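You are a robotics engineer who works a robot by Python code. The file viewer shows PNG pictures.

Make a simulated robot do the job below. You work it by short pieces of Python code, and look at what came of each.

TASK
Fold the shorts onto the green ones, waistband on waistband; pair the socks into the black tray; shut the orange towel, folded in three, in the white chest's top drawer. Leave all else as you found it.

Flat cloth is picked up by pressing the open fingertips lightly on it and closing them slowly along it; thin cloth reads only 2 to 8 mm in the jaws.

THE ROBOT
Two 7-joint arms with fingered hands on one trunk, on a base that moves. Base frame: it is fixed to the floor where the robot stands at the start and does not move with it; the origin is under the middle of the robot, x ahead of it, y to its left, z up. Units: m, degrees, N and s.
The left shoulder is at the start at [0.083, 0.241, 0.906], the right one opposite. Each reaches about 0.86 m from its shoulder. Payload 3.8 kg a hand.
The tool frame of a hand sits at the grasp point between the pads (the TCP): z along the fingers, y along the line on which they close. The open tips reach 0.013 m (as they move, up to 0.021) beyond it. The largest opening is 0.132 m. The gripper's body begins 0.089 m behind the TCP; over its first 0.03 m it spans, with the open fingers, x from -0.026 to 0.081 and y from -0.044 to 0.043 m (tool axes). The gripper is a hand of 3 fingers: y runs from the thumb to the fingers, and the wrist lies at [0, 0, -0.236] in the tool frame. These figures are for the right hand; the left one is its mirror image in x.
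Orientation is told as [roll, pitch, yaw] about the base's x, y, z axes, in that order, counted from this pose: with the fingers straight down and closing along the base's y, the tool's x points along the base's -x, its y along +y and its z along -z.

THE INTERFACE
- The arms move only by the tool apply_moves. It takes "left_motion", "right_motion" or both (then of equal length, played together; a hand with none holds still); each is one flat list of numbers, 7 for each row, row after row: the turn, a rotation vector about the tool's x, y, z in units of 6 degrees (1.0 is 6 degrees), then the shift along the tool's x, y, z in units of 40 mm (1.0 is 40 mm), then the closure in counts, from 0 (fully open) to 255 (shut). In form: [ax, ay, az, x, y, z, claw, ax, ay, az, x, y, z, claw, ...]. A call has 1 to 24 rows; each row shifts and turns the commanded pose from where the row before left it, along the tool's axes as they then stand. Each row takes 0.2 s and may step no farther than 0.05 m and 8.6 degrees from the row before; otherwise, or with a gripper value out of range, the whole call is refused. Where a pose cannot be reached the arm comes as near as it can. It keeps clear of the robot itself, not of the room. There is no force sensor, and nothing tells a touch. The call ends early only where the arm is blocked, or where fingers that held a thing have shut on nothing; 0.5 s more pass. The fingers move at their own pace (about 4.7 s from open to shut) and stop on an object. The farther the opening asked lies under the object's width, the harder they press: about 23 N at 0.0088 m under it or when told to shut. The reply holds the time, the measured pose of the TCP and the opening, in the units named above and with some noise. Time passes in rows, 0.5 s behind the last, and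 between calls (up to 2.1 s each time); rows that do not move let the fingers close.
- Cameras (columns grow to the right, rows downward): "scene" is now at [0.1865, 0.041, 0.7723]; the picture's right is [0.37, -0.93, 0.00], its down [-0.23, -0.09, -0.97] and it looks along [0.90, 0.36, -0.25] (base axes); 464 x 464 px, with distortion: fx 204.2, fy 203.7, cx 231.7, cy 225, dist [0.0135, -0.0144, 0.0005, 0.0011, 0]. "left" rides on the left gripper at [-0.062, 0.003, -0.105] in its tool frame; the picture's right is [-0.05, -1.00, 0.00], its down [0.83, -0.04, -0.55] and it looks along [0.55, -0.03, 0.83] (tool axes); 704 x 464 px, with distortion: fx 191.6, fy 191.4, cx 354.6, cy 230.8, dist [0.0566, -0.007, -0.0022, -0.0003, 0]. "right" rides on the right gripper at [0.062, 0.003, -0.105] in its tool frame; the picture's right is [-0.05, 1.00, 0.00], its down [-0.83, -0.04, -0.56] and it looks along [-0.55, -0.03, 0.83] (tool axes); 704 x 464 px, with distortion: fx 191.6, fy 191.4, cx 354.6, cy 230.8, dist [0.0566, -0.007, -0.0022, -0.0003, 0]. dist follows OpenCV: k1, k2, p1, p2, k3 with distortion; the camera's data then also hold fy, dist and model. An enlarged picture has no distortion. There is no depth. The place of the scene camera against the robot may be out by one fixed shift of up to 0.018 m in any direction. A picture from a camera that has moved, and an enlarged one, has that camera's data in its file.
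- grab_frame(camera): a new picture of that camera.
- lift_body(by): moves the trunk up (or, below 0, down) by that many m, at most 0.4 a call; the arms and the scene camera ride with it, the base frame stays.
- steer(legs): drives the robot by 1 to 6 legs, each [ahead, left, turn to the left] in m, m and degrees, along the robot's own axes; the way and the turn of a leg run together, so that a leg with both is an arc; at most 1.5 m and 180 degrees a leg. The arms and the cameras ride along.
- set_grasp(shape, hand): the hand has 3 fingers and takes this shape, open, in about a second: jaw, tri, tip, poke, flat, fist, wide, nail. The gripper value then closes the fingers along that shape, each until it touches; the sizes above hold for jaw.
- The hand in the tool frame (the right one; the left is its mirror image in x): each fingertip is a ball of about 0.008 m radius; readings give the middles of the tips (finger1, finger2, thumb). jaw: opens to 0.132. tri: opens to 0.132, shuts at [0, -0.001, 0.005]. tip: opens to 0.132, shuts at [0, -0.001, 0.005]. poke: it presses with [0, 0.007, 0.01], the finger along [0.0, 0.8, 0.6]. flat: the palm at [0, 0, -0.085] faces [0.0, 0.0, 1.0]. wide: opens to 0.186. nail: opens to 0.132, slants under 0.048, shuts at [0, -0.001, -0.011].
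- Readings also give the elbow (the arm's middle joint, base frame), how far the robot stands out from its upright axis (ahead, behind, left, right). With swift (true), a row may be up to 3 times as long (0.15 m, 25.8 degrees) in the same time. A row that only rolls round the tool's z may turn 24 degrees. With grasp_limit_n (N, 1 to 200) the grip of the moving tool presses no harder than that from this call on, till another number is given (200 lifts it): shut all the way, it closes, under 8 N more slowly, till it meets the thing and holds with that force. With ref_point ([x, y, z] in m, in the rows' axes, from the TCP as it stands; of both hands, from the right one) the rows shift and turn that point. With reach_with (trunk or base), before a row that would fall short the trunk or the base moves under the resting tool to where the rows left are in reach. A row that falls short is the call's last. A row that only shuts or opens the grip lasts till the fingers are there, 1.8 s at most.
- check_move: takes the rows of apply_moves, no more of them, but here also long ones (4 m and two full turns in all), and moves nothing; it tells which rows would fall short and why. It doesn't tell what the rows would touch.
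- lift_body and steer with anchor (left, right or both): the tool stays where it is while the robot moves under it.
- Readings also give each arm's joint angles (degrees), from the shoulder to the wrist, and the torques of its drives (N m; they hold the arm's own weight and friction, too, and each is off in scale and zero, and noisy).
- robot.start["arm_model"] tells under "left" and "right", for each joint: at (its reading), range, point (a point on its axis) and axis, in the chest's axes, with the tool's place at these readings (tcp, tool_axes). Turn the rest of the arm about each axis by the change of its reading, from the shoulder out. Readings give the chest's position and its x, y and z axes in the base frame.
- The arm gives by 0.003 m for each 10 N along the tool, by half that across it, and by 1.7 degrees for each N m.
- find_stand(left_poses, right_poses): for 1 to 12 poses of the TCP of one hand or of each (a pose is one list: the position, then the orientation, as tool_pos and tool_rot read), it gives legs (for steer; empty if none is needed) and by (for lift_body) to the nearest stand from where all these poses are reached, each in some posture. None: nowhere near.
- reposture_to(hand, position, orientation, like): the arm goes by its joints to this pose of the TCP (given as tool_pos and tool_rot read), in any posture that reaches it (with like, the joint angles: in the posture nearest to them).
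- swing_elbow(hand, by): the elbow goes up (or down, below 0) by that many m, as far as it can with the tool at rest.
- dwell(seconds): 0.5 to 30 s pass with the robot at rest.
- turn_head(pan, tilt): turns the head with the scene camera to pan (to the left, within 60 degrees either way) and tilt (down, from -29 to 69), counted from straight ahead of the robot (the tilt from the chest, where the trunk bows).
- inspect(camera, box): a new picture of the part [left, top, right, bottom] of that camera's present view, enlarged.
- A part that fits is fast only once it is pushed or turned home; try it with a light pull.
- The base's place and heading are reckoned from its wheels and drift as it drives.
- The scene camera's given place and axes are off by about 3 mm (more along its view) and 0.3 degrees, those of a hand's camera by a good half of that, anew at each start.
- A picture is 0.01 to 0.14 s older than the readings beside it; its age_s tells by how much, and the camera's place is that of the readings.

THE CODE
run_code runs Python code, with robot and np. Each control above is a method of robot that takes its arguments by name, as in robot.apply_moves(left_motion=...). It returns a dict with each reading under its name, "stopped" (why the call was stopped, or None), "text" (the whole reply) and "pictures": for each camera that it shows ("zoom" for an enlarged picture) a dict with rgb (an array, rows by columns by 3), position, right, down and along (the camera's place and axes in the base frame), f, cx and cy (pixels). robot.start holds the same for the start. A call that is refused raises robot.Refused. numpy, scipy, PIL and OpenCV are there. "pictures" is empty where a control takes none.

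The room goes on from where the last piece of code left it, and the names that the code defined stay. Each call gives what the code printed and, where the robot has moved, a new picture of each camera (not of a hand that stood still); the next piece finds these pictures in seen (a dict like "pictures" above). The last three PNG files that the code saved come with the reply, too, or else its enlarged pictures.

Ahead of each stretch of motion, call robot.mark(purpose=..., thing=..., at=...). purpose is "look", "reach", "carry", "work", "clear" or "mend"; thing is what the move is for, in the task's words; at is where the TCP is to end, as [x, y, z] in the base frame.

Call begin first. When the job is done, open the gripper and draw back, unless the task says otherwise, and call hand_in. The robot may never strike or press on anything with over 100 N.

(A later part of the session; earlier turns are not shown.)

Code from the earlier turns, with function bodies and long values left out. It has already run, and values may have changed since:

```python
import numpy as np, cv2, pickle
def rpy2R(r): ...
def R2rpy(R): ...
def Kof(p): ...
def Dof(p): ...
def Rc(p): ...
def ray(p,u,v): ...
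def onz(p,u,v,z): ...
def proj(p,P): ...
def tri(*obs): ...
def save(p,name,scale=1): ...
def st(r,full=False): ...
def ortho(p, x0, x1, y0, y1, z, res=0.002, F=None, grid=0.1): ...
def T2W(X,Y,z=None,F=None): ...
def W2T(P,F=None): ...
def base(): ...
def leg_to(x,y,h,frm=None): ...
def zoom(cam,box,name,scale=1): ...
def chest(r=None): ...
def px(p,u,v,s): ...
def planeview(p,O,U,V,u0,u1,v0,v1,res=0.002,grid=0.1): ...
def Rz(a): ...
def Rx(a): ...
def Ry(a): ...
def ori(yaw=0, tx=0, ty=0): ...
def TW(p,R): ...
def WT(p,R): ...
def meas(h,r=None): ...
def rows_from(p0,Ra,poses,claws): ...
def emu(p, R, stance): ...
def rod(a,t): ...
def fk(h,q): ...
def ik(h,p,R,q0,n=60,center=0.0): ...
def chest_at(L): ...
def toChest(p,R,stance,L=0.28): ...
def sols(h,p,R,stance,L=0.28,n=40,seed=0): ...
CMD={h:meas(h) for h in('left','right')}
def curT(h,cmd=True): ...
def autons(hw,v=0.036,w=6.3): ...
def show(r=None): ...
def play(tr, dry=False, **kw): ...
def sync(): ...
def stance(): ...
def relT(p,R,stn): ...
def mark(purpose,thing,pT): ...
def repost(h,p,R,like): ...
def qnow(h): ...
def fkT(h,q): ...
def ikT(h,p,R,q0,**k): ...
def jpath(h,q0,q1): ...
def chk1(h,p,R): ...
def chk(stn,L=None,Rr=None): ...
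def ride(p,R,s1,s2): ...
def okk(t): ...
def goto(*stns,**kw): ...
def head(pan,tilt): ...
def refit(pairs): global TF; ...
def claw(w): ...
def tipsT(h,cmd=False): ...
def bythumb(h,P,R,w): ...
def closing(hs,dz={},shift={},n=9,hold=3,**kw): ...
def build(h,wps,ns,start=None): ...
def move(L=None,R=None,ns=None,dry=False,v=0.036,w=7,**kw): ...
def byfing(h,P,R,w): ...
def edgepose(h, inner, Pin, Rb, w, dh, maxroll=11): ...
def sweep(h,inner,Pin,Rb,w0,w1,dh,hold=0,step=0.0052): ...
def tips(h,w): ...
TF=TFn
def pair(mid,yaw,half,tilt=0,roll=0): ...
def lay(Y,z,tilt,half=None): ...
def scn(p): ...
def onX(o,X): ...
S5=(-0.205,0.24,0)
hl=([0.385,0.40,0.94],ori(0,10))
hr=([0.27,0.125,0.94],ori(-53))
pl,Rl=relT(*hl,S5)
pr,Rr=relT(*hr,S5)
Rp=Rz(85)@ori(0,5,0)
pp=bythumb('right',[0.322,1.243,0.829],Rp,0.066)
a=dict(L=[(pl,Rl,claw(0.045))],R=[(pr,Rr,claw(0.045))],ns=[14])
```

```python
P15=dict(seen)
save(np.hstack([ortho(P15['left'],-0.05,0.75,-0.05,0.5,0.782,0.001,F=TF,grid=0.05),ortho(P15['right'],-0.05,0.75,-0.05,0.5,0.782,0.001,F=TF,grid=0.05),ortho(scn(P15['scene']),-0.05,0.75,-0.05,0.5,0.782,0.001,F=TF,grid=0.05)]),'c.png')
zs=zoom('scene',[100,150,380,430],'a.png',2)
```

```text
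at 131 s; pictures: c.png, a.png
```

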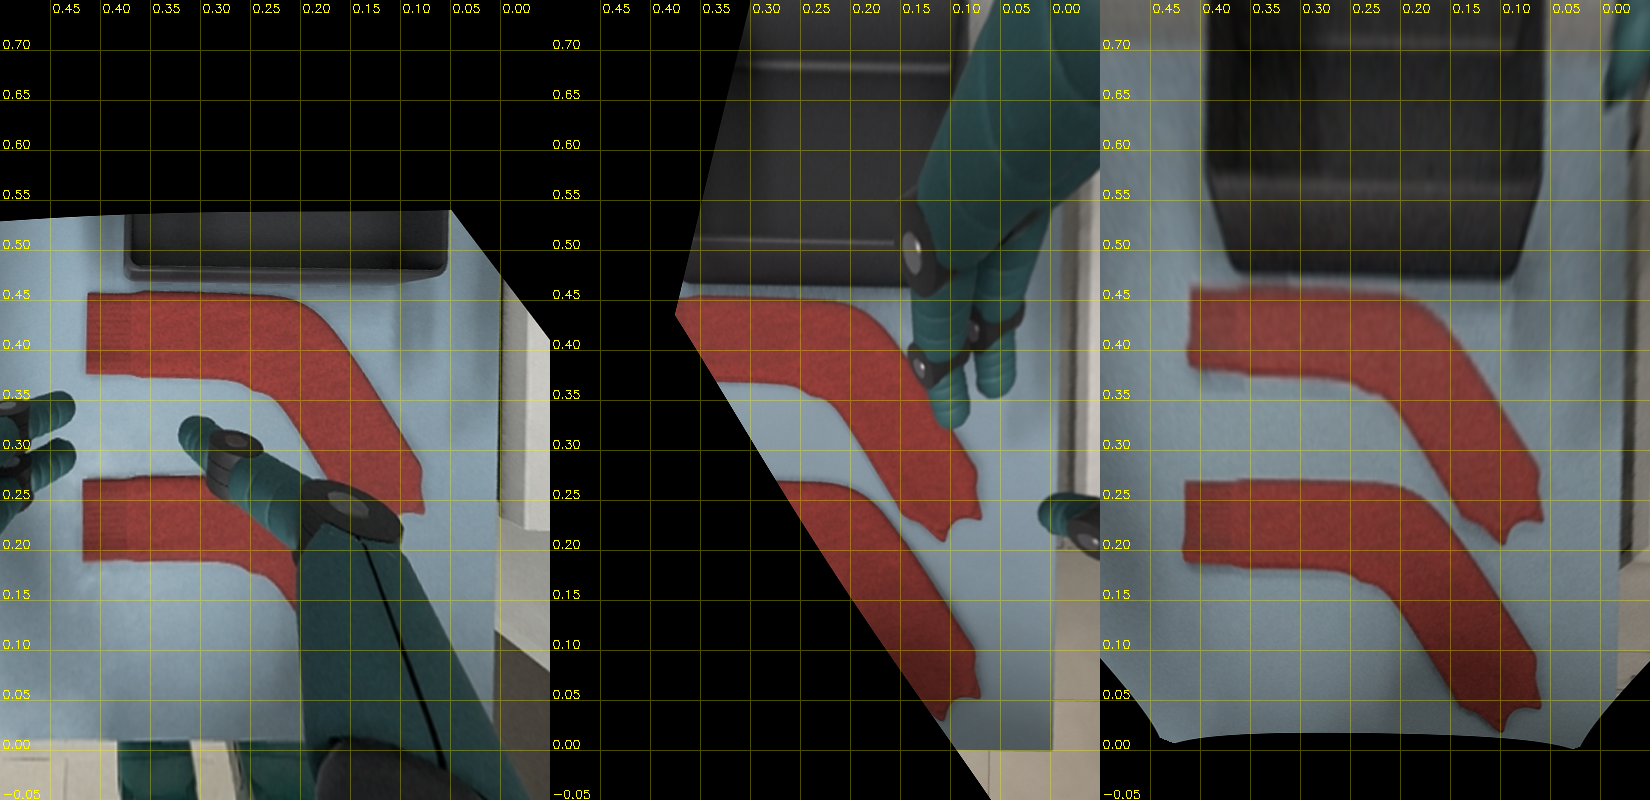

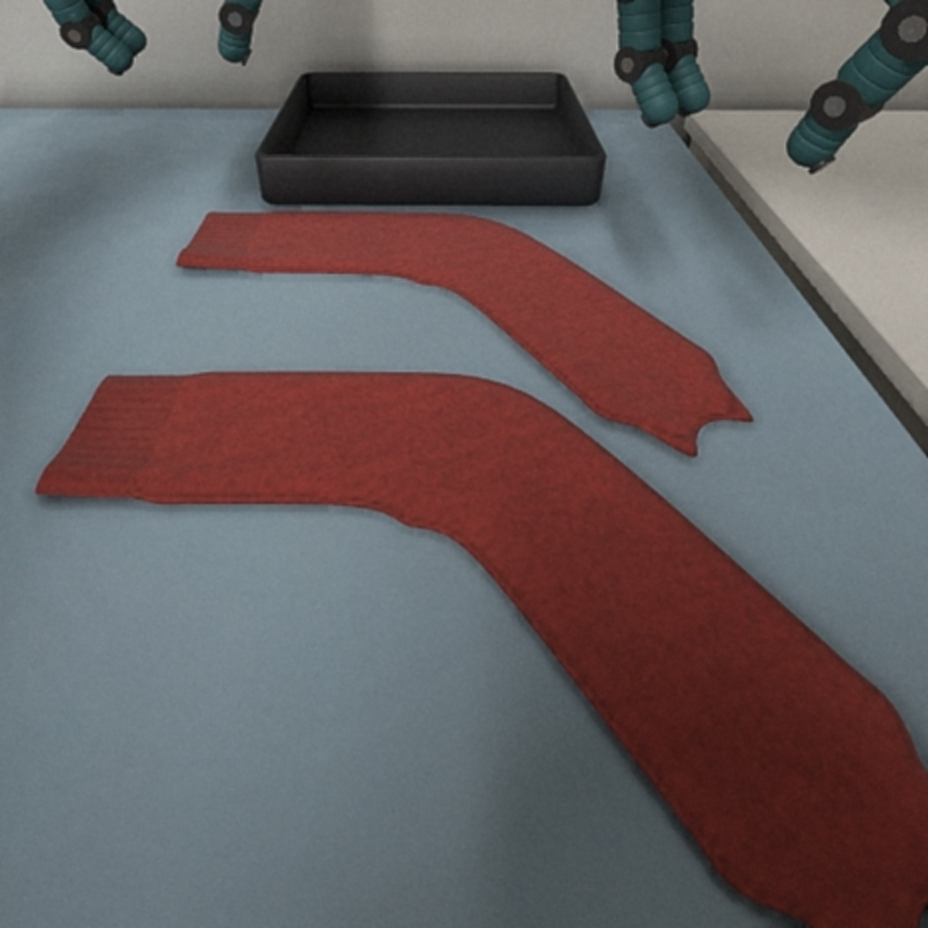

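```python
def edgepose(h,inner,Pin,Rb,w,dh,maxroll=11):
    # the inner tip stands at Pin (ball centre; of two fingers the middle, and the lower one's height); the outer tip is dh lower
    t=tips(h,w);best=None
    for a in np.linspace(-maxroll,maxroll,111):
        R=Rb@Rx(a);q=t@R.T;f=np.r_[q[:2,:2].mean(0),q[:2,2].min()];th=q[2]
        i,o=(f,th) if inner=='fingers' else (th,f)
        e=abs(i[2]-o[2]-dh)
        if best is None or e<best[0]: best=(e,np.array(Pin)-i,R)
    return best[1],best[2]
W0=0.042
gL=dict(h='left',inner='thumb',Pin=np.array([0.414,0.348,0.790-0.003]),Rb=ori(0,13))
gR=dict(h='right',inner='fingers',Pin=np.array([0.286,0.131,0.789-0.003]),Rb=ori(-56))
pL,RL=edgepose(**gL,w=W0,dh=0);pR,RR=edgepose(**gR,w=W0,dh=0)
print(pL+tips('left',W0)@RL.T,pR+tips('right',W0)@RR.T)
a=dict(L=[(pL+[-0.004,0,0.03],RL,claw(W0)),(pL,RL,None)],R=[(pR+[0,0,0.03],RR,claw(W0)),(pR,RR,None)],ns=[6,4])
move(**a,dry=True)
```

```text
[[0.425 0.405 0.792]
 [0.402 0.405 0.787]
 [0.414 0.348 0.787]] [[0.279 0.141 0.786]
 [0.293 0.121 0.786]
 [0.238 0.099 0.786]]
rows [6, 4]
every row is in reach
at 131 s; pictures: scene
```

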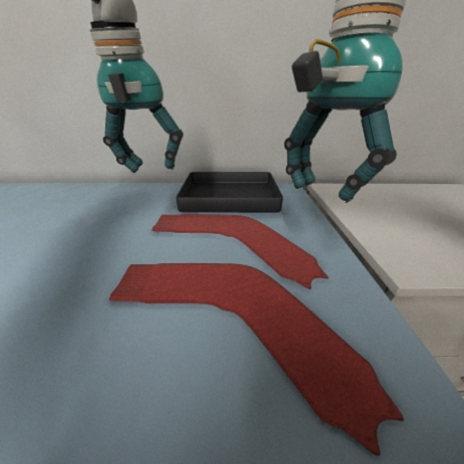

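```python
mark('reach','the socks',pL)
r=move(**a)
for h in CMD: print(h,tipsT(h).round(4))
def sweep(h,inner,Pin,Rb,w0,w1=0.004,dh=0,hold=3,step=0.0052,drift=(0,0,0)):
    n=int(np.ceil((w0-w1)/step));ws=np.linspace(w0,w1,n+1)[1:]
    ps=[edgepose(h,inner,np.array(Pin)+np.array(drift)*(i+1)/n,Rb,max(w,0.004),dh) for i,w in enumerate(ws)];cs=[claw(w) if w>=0.012 else 255. for w in ws]
    return ps+[ps[-1]]*hold,cs+[cs[-1]]*hold
dv={h:(curT(h,False)[0]-curT(h)[0])[2] for h in CMD};print(dv)
if min(dv.values())>0.0012:
    mark('work','the socks',pL)
    r=play({'left':sweep(**gL,w0=W0),'right':sweep(**gR,w0=W0)})
q1=zoom('left',[270,150,450,270],'a.png',1.2)
q2=zoom('right',[270,150,450,270],'b.png',1.2)
```

```text
t 133.2 stopped None stance [-0.228  0.234] -1.4 trunk [-0.479, 0.003]
  left [0.413 0.376 0.795] dev mm [-0.  -0.5  2.4] deg [-0.3  0.1 -0.1] w 0.0418 q [ 83  28 -88  47 -98  62 -48]
  right [0.262 0.116 0.793] dev mm [-0.2  0.3  2.4] deg [-0.1  0.   0.2] w 0.0427 q [ 70  37 -70  82  71 -81  23]
left [[0.425 0.406 0.795]
 [0.402 0.406 0.79 ]
 [0.414 0.346 0.79 ]]
right [[0.28  0.141 0.789]
 [0.293 0.123 0.788]
 [0.237 0.099 0.789]]
{'left': np.float64(0.002443558671711421), 'right': np.float64(0.0023753250088266453)}
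t 135.9 stopped None stance [-0.228  0.234] -1.4 trunk [-0.479, 0.003]
  left [0.413 0.355 0.792] dev mm [0.  0.6 2.3] deg [ 0.1 -0.1 -0. ] w 0.0026 q [  85   18  -91   37 -101   67  -46]
  right [0.281 0.128 0.79 ] dev mm [-0.7  0.4  2. ] deg [-0.1  0.1 -0.1] w 0.0014 q [ 70  36 -70  82  69 -75  24]
at 136 s; pictures: scene, right, left, a.png, b.png
```

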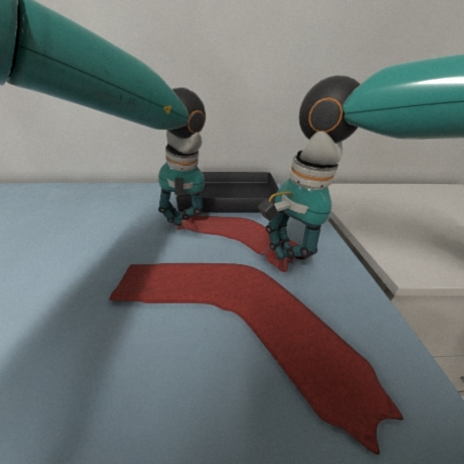

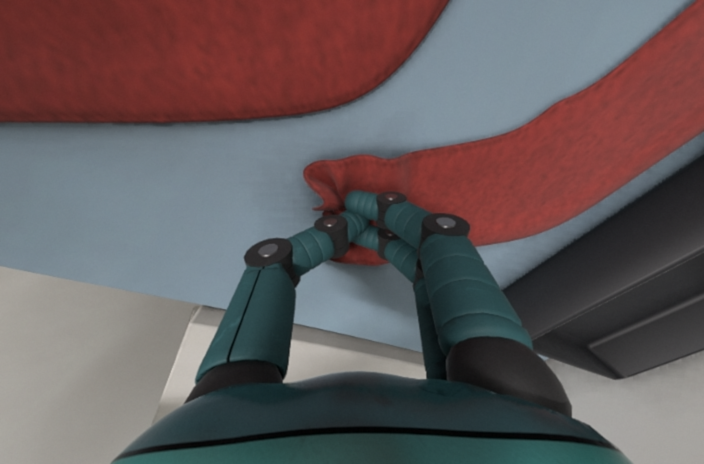

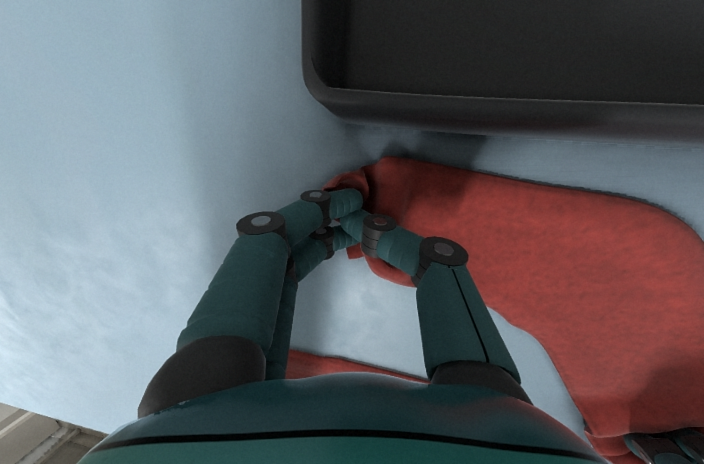

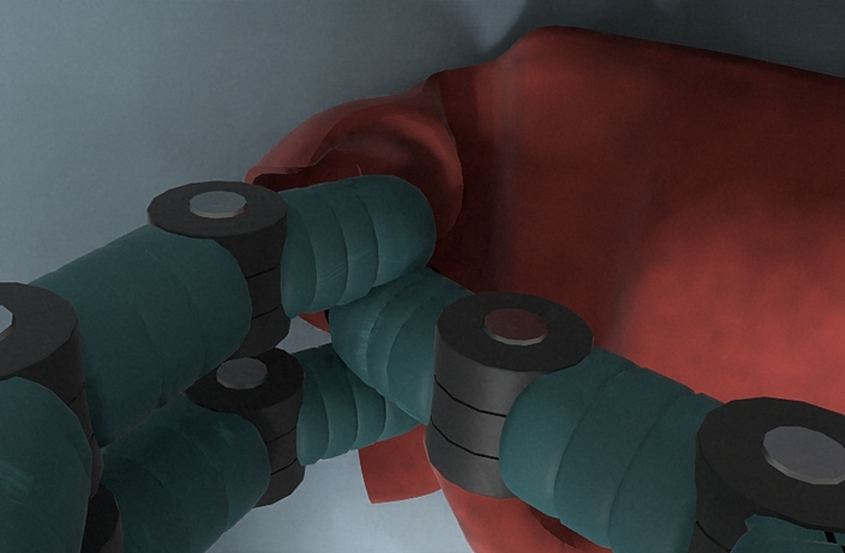

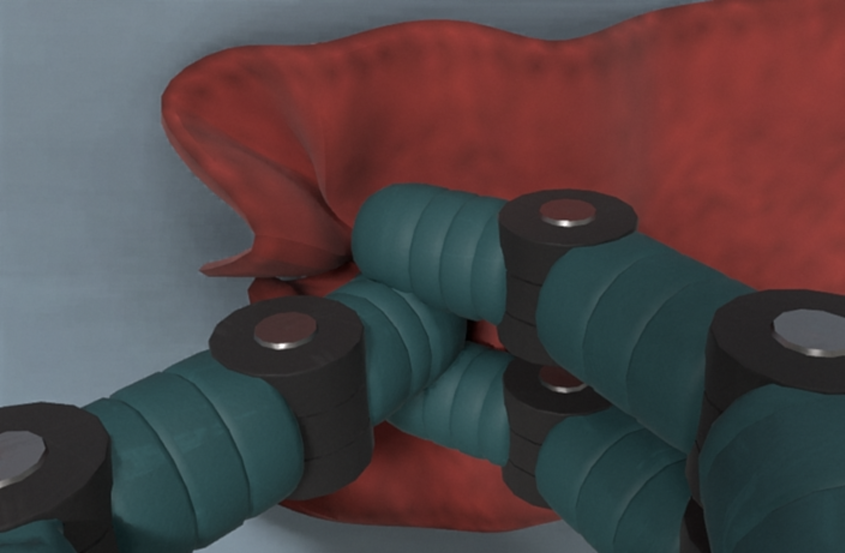

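```python
p1,R1=curT('left');p2,R2=curT('right')
mark('carry','the socks',[0.227,0.355,0.80])
try:
    r=move(L=[(p1+[-0.003,0,0.035],ori(0,13),None)],R=[(p2+[0,0,0.035],ori(-56),None)],ns=[5])
except RuntimeError as e: print(e)
q1=zoom('left',[250,130,470,290],'a.png',1.2)
q2=zoom('right',[250,130,470,290],'b.png',1.2)
zs=zoom('scene',[140,150,340,310],'c.png',2)
```

```text
t 138.1 stopped None stance [-0.228  0.234] -1.4 trunk [-0.479, 0.003]
  left [0.41  0.354 0.824] dev mm [-0.  -0.2 -0.9] deg [ 0.  -0.1  0.1] w 0.0 q [ 85  30 -86  52 -97  63 -46]
  right [0.282 0.129 0.824] dev mm [0.4 0.9 0.6] deg [ 0.3 -0.2  0. ] w 0.0 q [ 75  34 -69  77  75 -84  22]
at 138 s; pictures: scene, right, left, a.png, b.png, c.png
```

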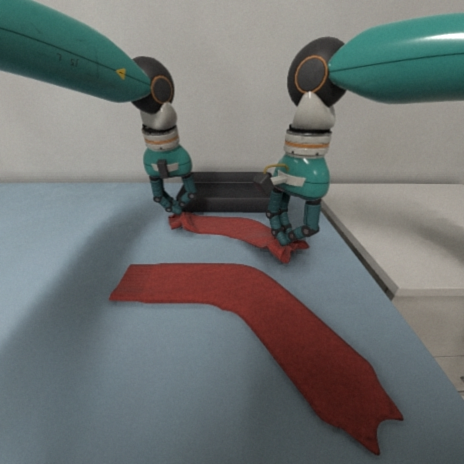

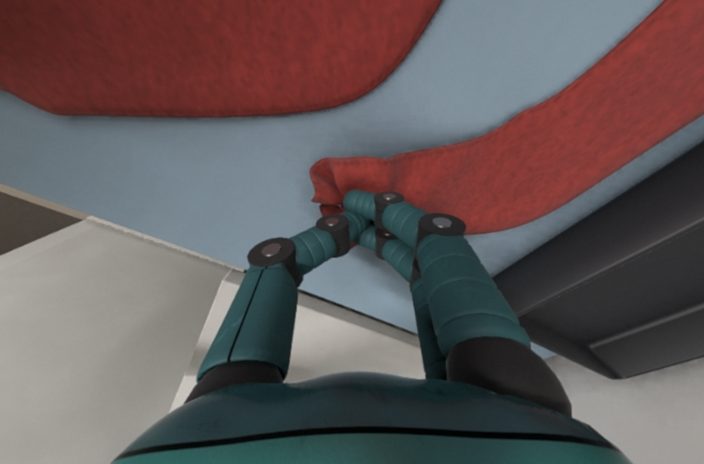

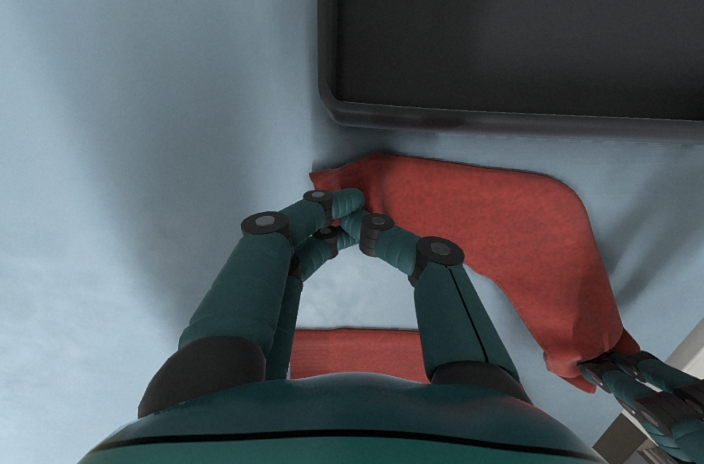

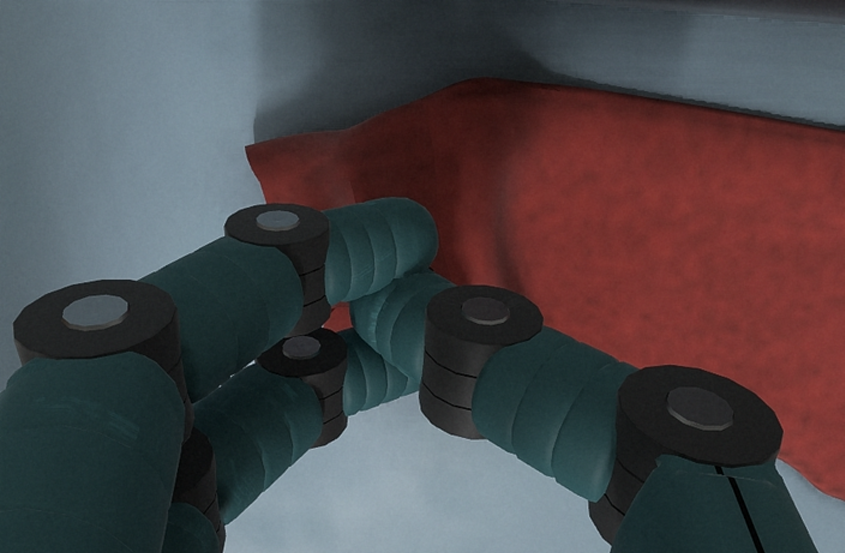

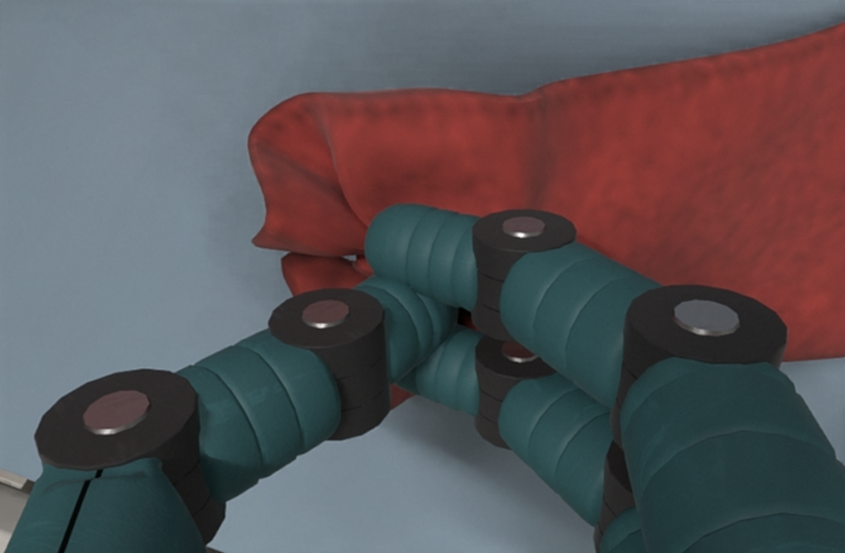

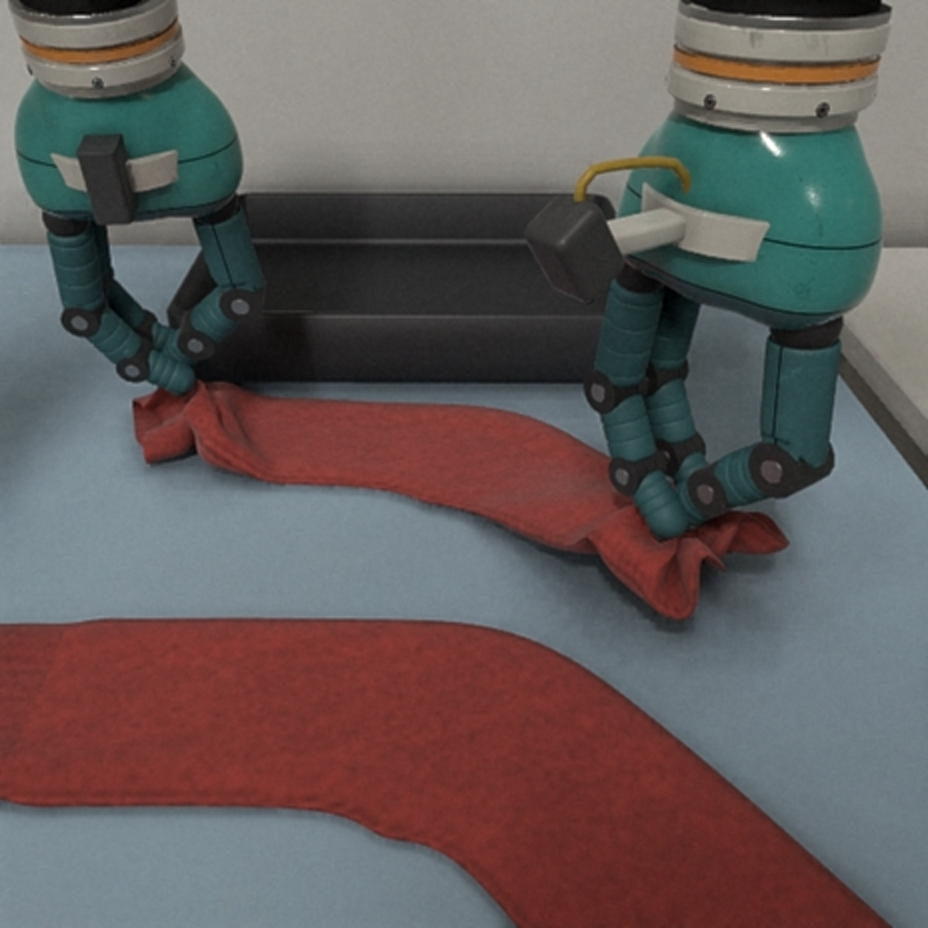

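```python
eL=np.array([0.226,0.359,0.801]);eR=np.array([0.103,0.129,0.800])
a=dict(L=[([0.38,0.352,0.862],ori(0,10),None),(eL+[0.065,-0.012,0.055],ori(0,5),None),(eL+[0.012,-0.003,0.016],ori(0,0),None)],
       R=[([0.25,0.125,0.862],None,None),(eR+[0.062,-0.012,0.055],None,None),(eR+[0.012,-0.003,0.016],None,None)],ns=[4,6,6])
move(**a,dry=True)
r=move(**a)
P16={c:robot.grab_frame(camera=c)['pictures'][c] for c in('left','right','scene')}
save(np.hstack([ortho(P16['left'],-0.05,0.4,0,0.5,0.785,0.001,F=TF,grid=0.05),ortho(P16['right'],-0.05,0.4,0,0.5,0.785,0.001,F=TF,grid=0.05)]),'c.png')
zs=zoom('scene',[80,150,420,464],'a.png',2)
```

```text
rows [4, 6, 6]
every row is in reach
t 142.2 stopped None stance [-0.228  0.234] -1.4 trunk [-0.479, 0.003]
  left [0.239 0.356 0.816] dev mm [ 0.8  0.5 -0.8] deg [-0.  -0.2 -0.2] w 0.0 q [ 83  46 -88  93 -96  70 -24]
  right [0.115 0.126 0.816] dev mm [0.  0.3 0.3] deg [-0.1  0.3 -0.1] w 0.0 q [ 66  45 -72 117  68 -87  49]
at 142 s; pictures: scene, right, left, c.png, a.png
```

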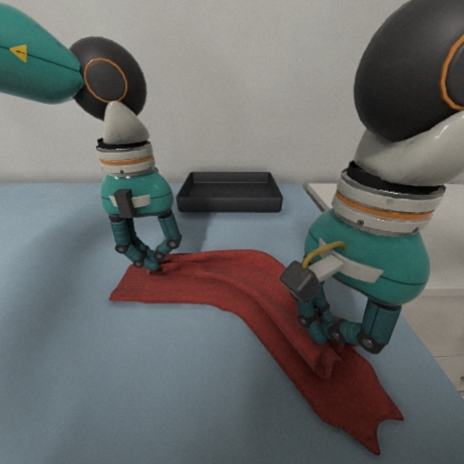

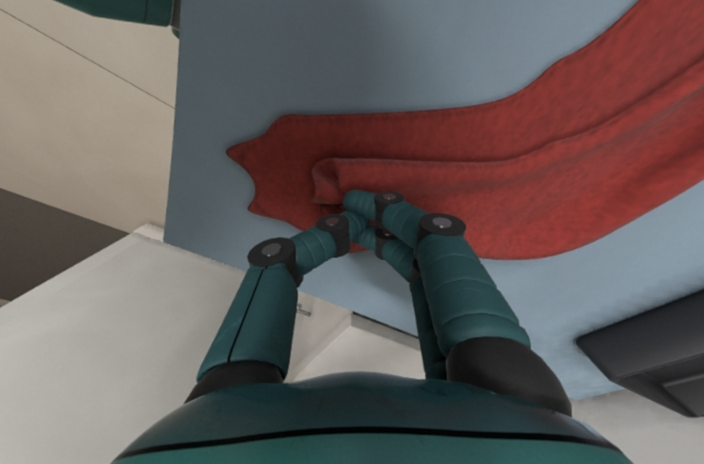

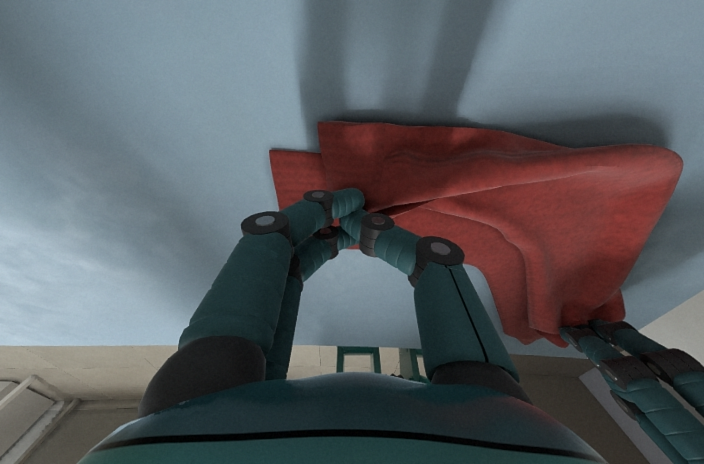

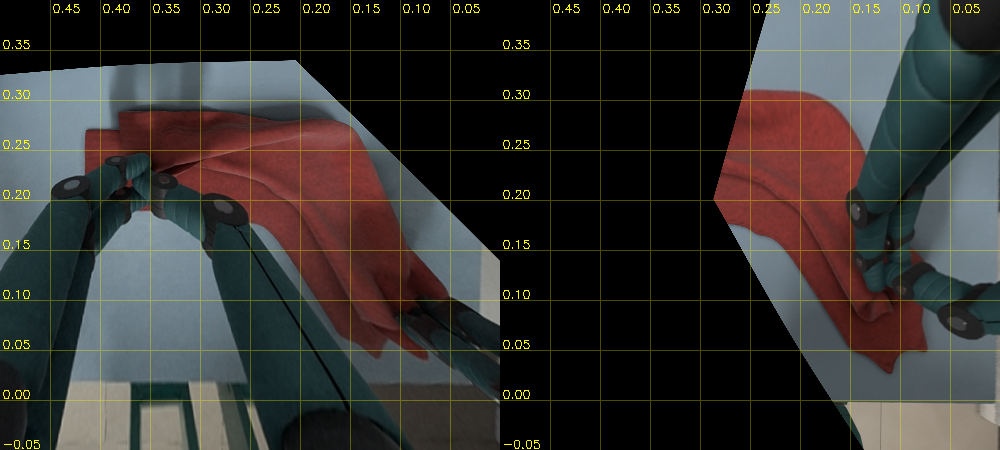

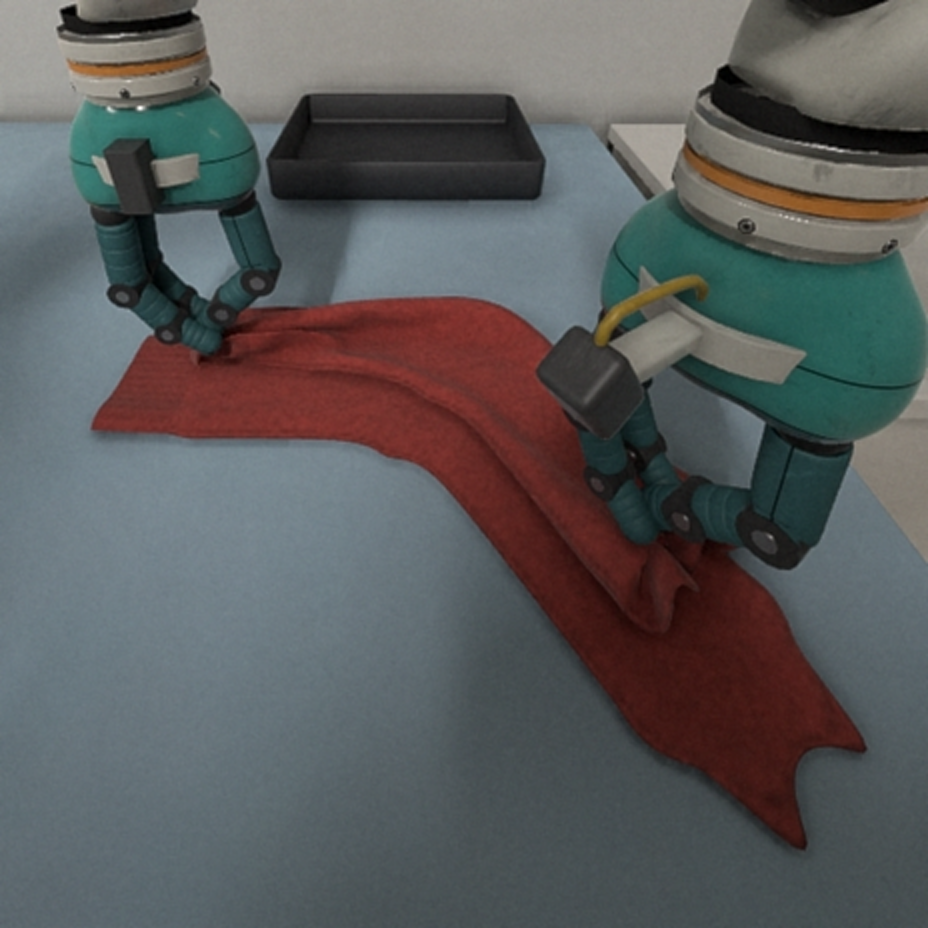

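```python
eL=np.array([0.226,0.388,0.802]);eR=np.array([0.072,0.108,0.801])
a=dict(L=[(eL+[-0.008,-0.008,0.032],ori(0,-3),None),(eL+[-0.016,0.002,0.026],ori(0,-8),None),(eL+[0.0,0,0.002],ori(0,-5),None)],
       R=[(eR+[0.003,0.012,0.03],None,None),(eR+[-0.008,0.008,0.024],None,None),(eR+[0,0,0.002],None,None)],ns=[4,3,4])
move(**a,dry=True)
r=move(**a)
P16={c:robot.grab_frame(camera=c)['pictures'][c] for c in('left','right','scene')}
save(np.hstack([ortho(P16['left'],-0.05,0.4,0,0.5,0.785,0.001,F=TF,grid=0.05),ortho(P16['right'],-0.05,0.4,0,0.5,0.785,0.001,F=TF,grid=0.05)]),'c.png')
zs=zoom('scene',[80,150,420,464],'a.png',2)
```

```text
rows [4, 3, 4]
every row is in reach
t 144.9 stopped None stance [-0.228  0.234] -1.4 trunk [-0.479, 0.003]
  left [0.226 0.388 0.804] dev mm [ 0.2  0.4 -0.1] deg [-0.1 -0.1 -0.1] w 0.0007 q [ 81  49 -88  91 -91  70 -30]
  right [0.072 0.108 0.803] dev mm [-0.3  0.2  0.1] deg [-0.   0.2  0. ] w 0.0 q [ 62  48 -74 125  63 -87  54]
at 145 s; pictures: scene, right, left, c.png, a.png
```

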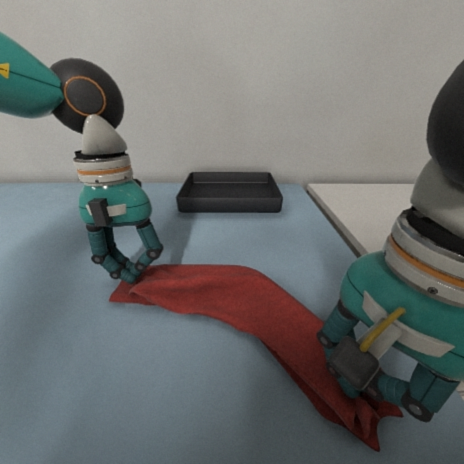

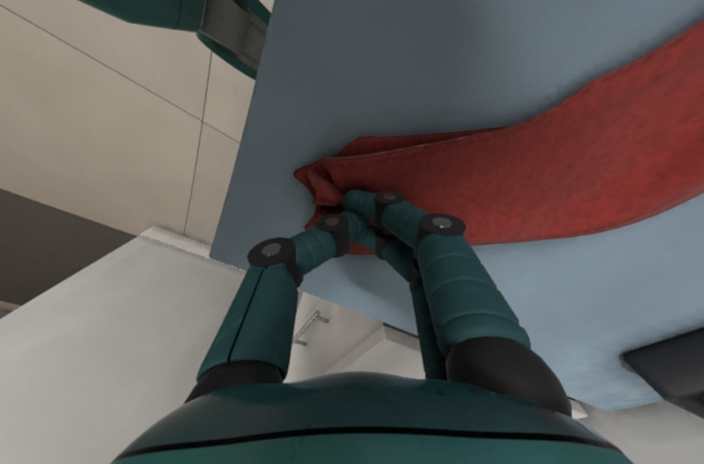

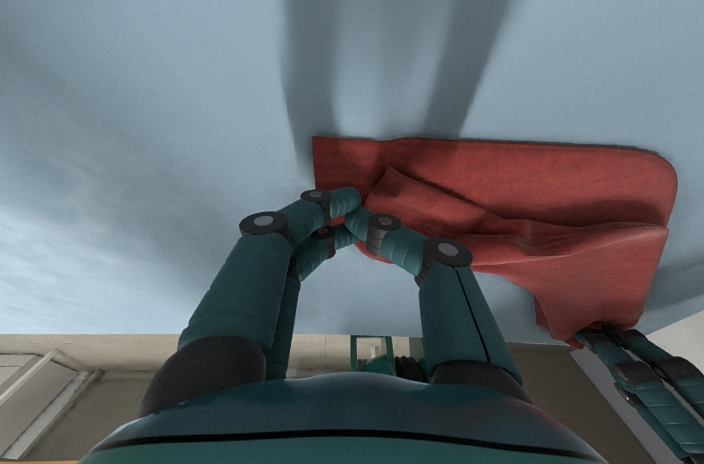

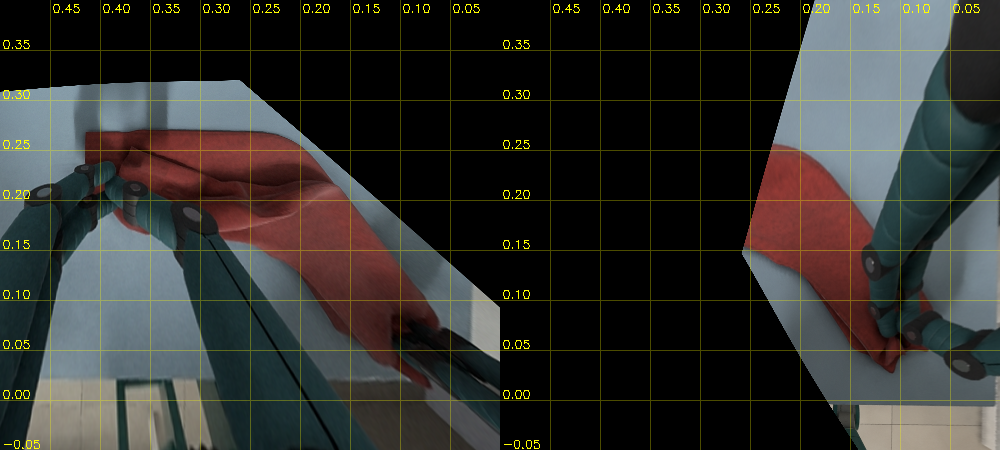

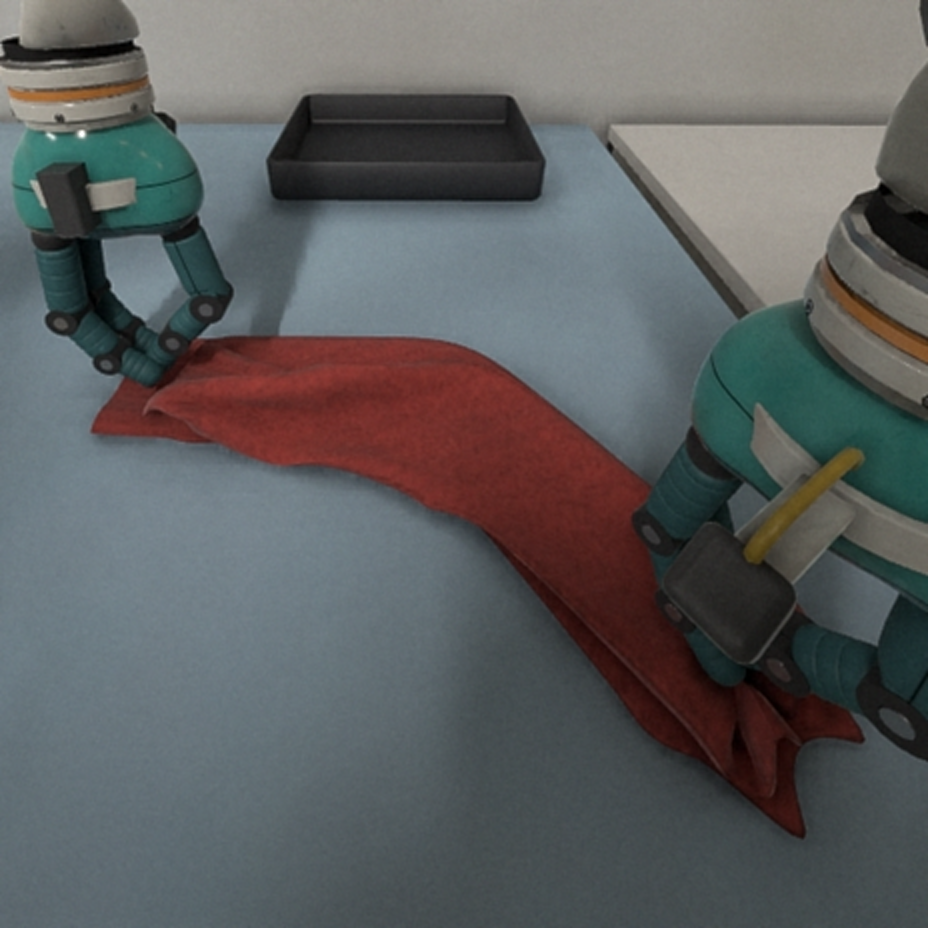

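```python
q1=zoom('left',[280,110,560,300],'a.png',1.5)
zs=zoom('scene',[95,225,265,395],'b.png',2)
```

```text
at 145 s; pictures: a.png, b.png
```

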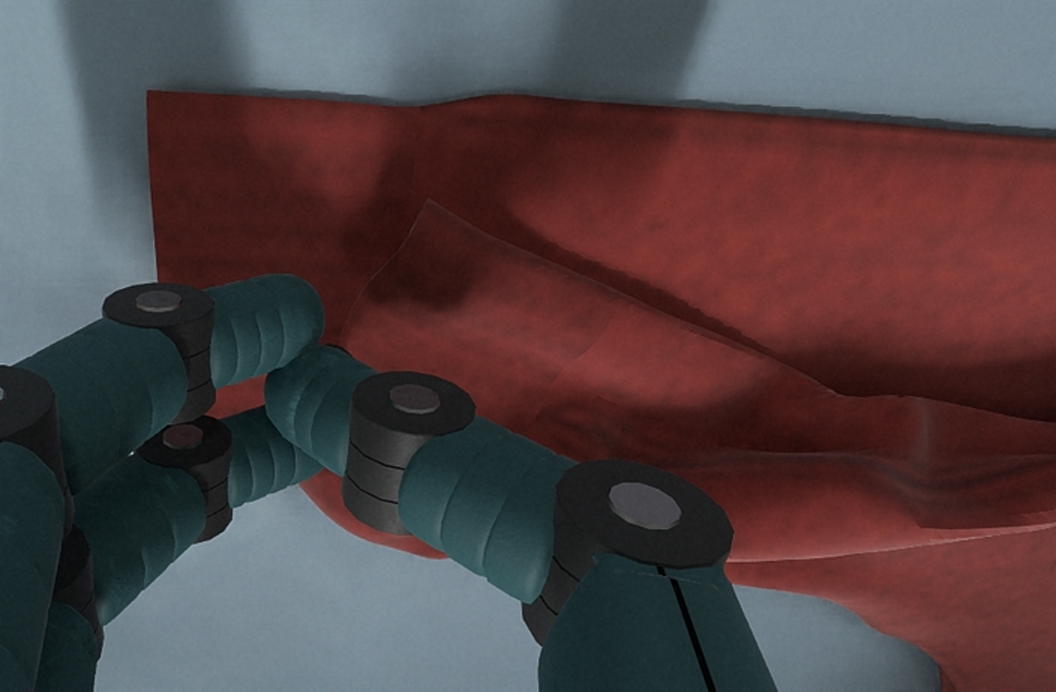

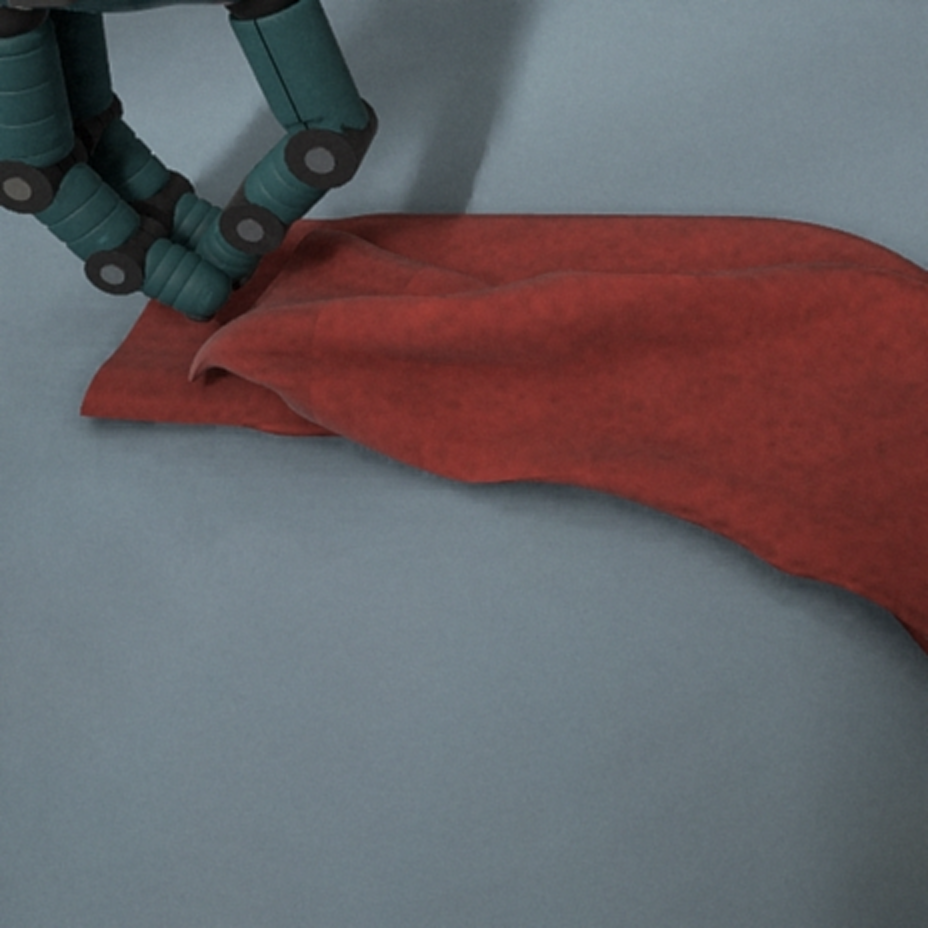

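```python
mark('mend','the socks',[0.235,0.41,0.803])
a=dict(L=[([0.236,0.372,0.86],ori(0,0),None),([0.245,0.335,0.915],ori(0,0),None)],ns=[4,4])
r=move(**a)
zs=zoom('scene',[80,150,340,410],'b.png',2)
```

```text
t 146.9 stopped None stance [-0.228  0.234] -1.4 trunk [-0.479, 0.003]
  left [0.245 0.335 0.915] dev mm [-0.1 -0.4  0.3] deg [-0.2  0.2 -0.1] w 0.0 q [ 92  48 -83  95 -87  79 -24]
  right [0.072 0.108 0.803] dev mm [-0.3  0.2  0.1] deg [-0.   0.2  0. ] w 0.0 q [ 62  48 -74 125  63 -87  54]
at 147 s; pictures: scene, left, b.png
```

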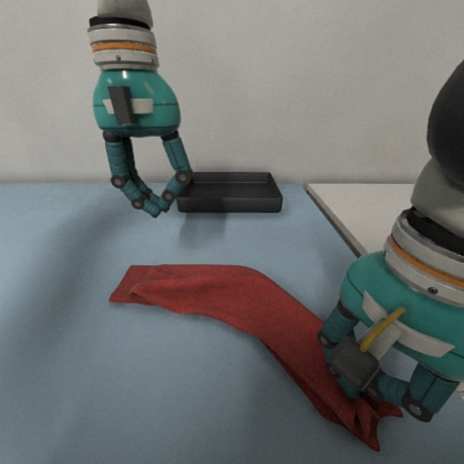

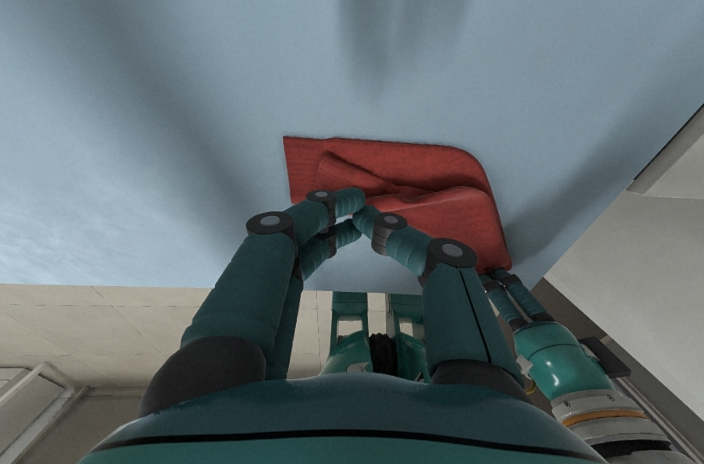

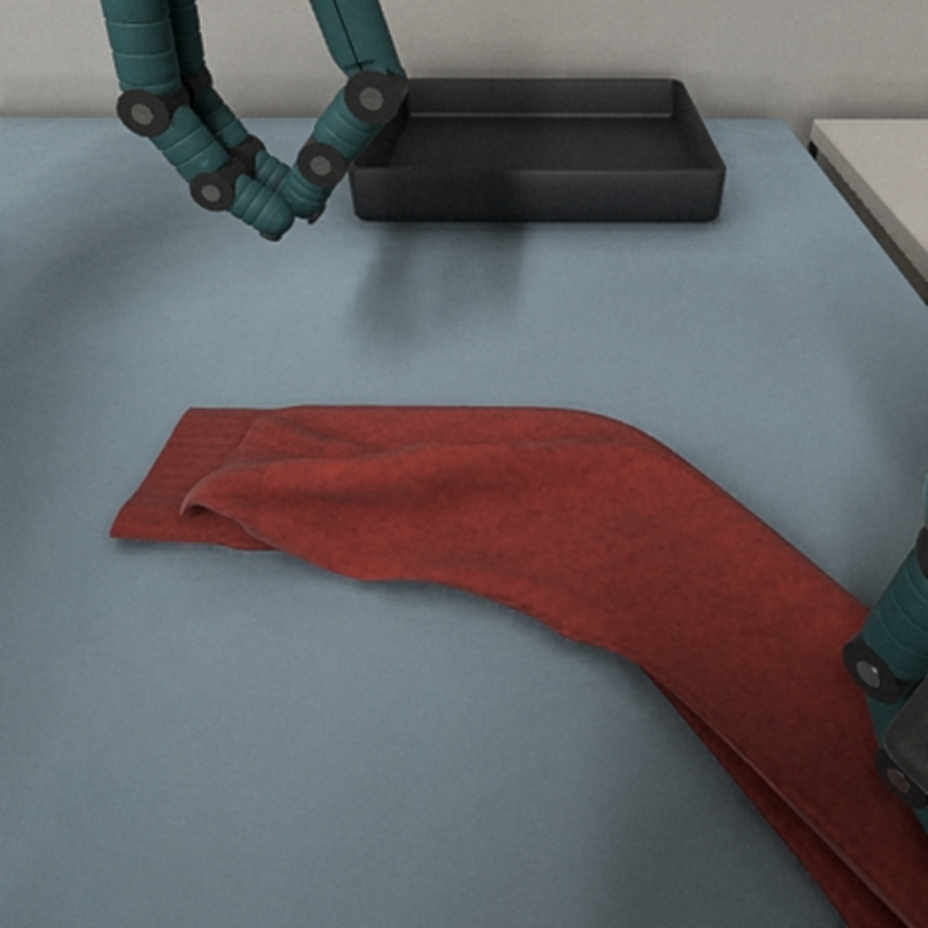

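```python
P17=dict(seen)
q1=zoom('left',[270,110,530,290],'a.png',1.5)
save(np.hstack([ortho(P17['left'],0.1,0.35,0.1,0.45,0.786,0.0005,F=TF,grid=0.05),ortho(scn(zs),0.1,0.35,0.1,0.45,0.786,0.0005,F=TF,grid=0.05)]),'c.png')
```

```text
at 147 s; pictures: a.png, c.png
```

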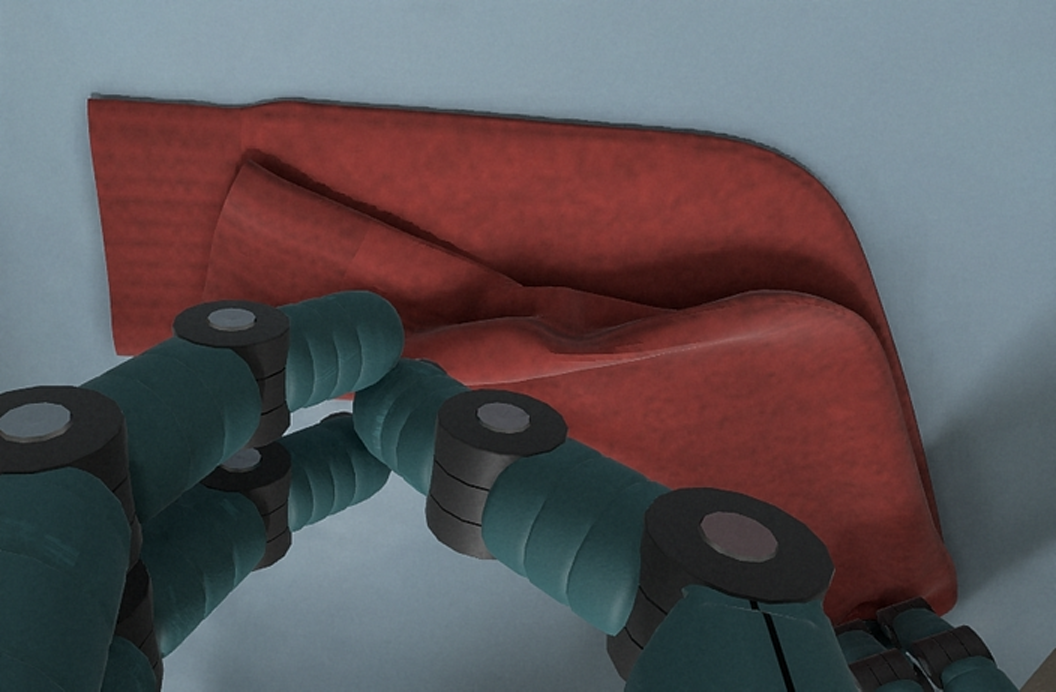

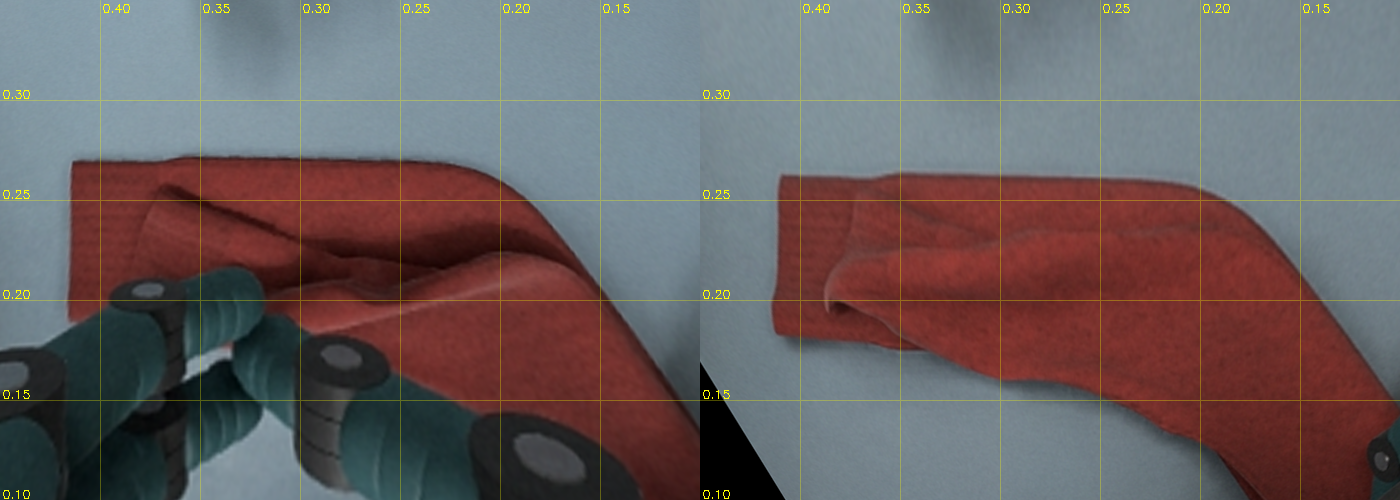

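```python
W0=0.048
gL=dict(h='left',inner='thumb',Pin=np.array([0.218,0.331,0.7925-0.002]),Rb=ori(-16))
pL,RL=edgepose(**gL,w=W0,dh=0.0015);print(pL+tips('left',W0)@RL.T)
a=dict(L=[(pL+[0.002,0,0.04],RL,claw(W0)),(None,None,None),(pL,RL,None)],ns=[9,1,5])
r=move(**a);print(tipsT('left').round(4))
q1=zoom('left',[250,130,470,290],'a.png',1.2)
zs=zoom('scene',[95,205,215,325],'b.png',2)
```

```text
[[0.247 0.389 0.789]
 [0.224 0.396 0.789]
 [0.218 0.331 0.79 ]]
t 150.2 stopped None stance [-0.228  0.234] -1.4 trunk [-0.479, 0.003]
  left [0.228 0.362 0.795] dev mm [1.3 0.1 0.6] deg [ 0.1 -0.  -0.2] w 0.0478 q [ 81  46 -90  94 -98  68 -39]
  right [0.072 0.108 0.804] dev mm [-0.2  0.4  0.9] deg [0.  0.1 0. ] w 0.0 q [ 62  48 -74 125  63 -87  54]
[[0.248 0.39  0.79 ]
 [0.226 0.396 0.789]
 [0.219 0.33  0.791]]
at 150 s; pictures: scene, left, a.png, b.png
```

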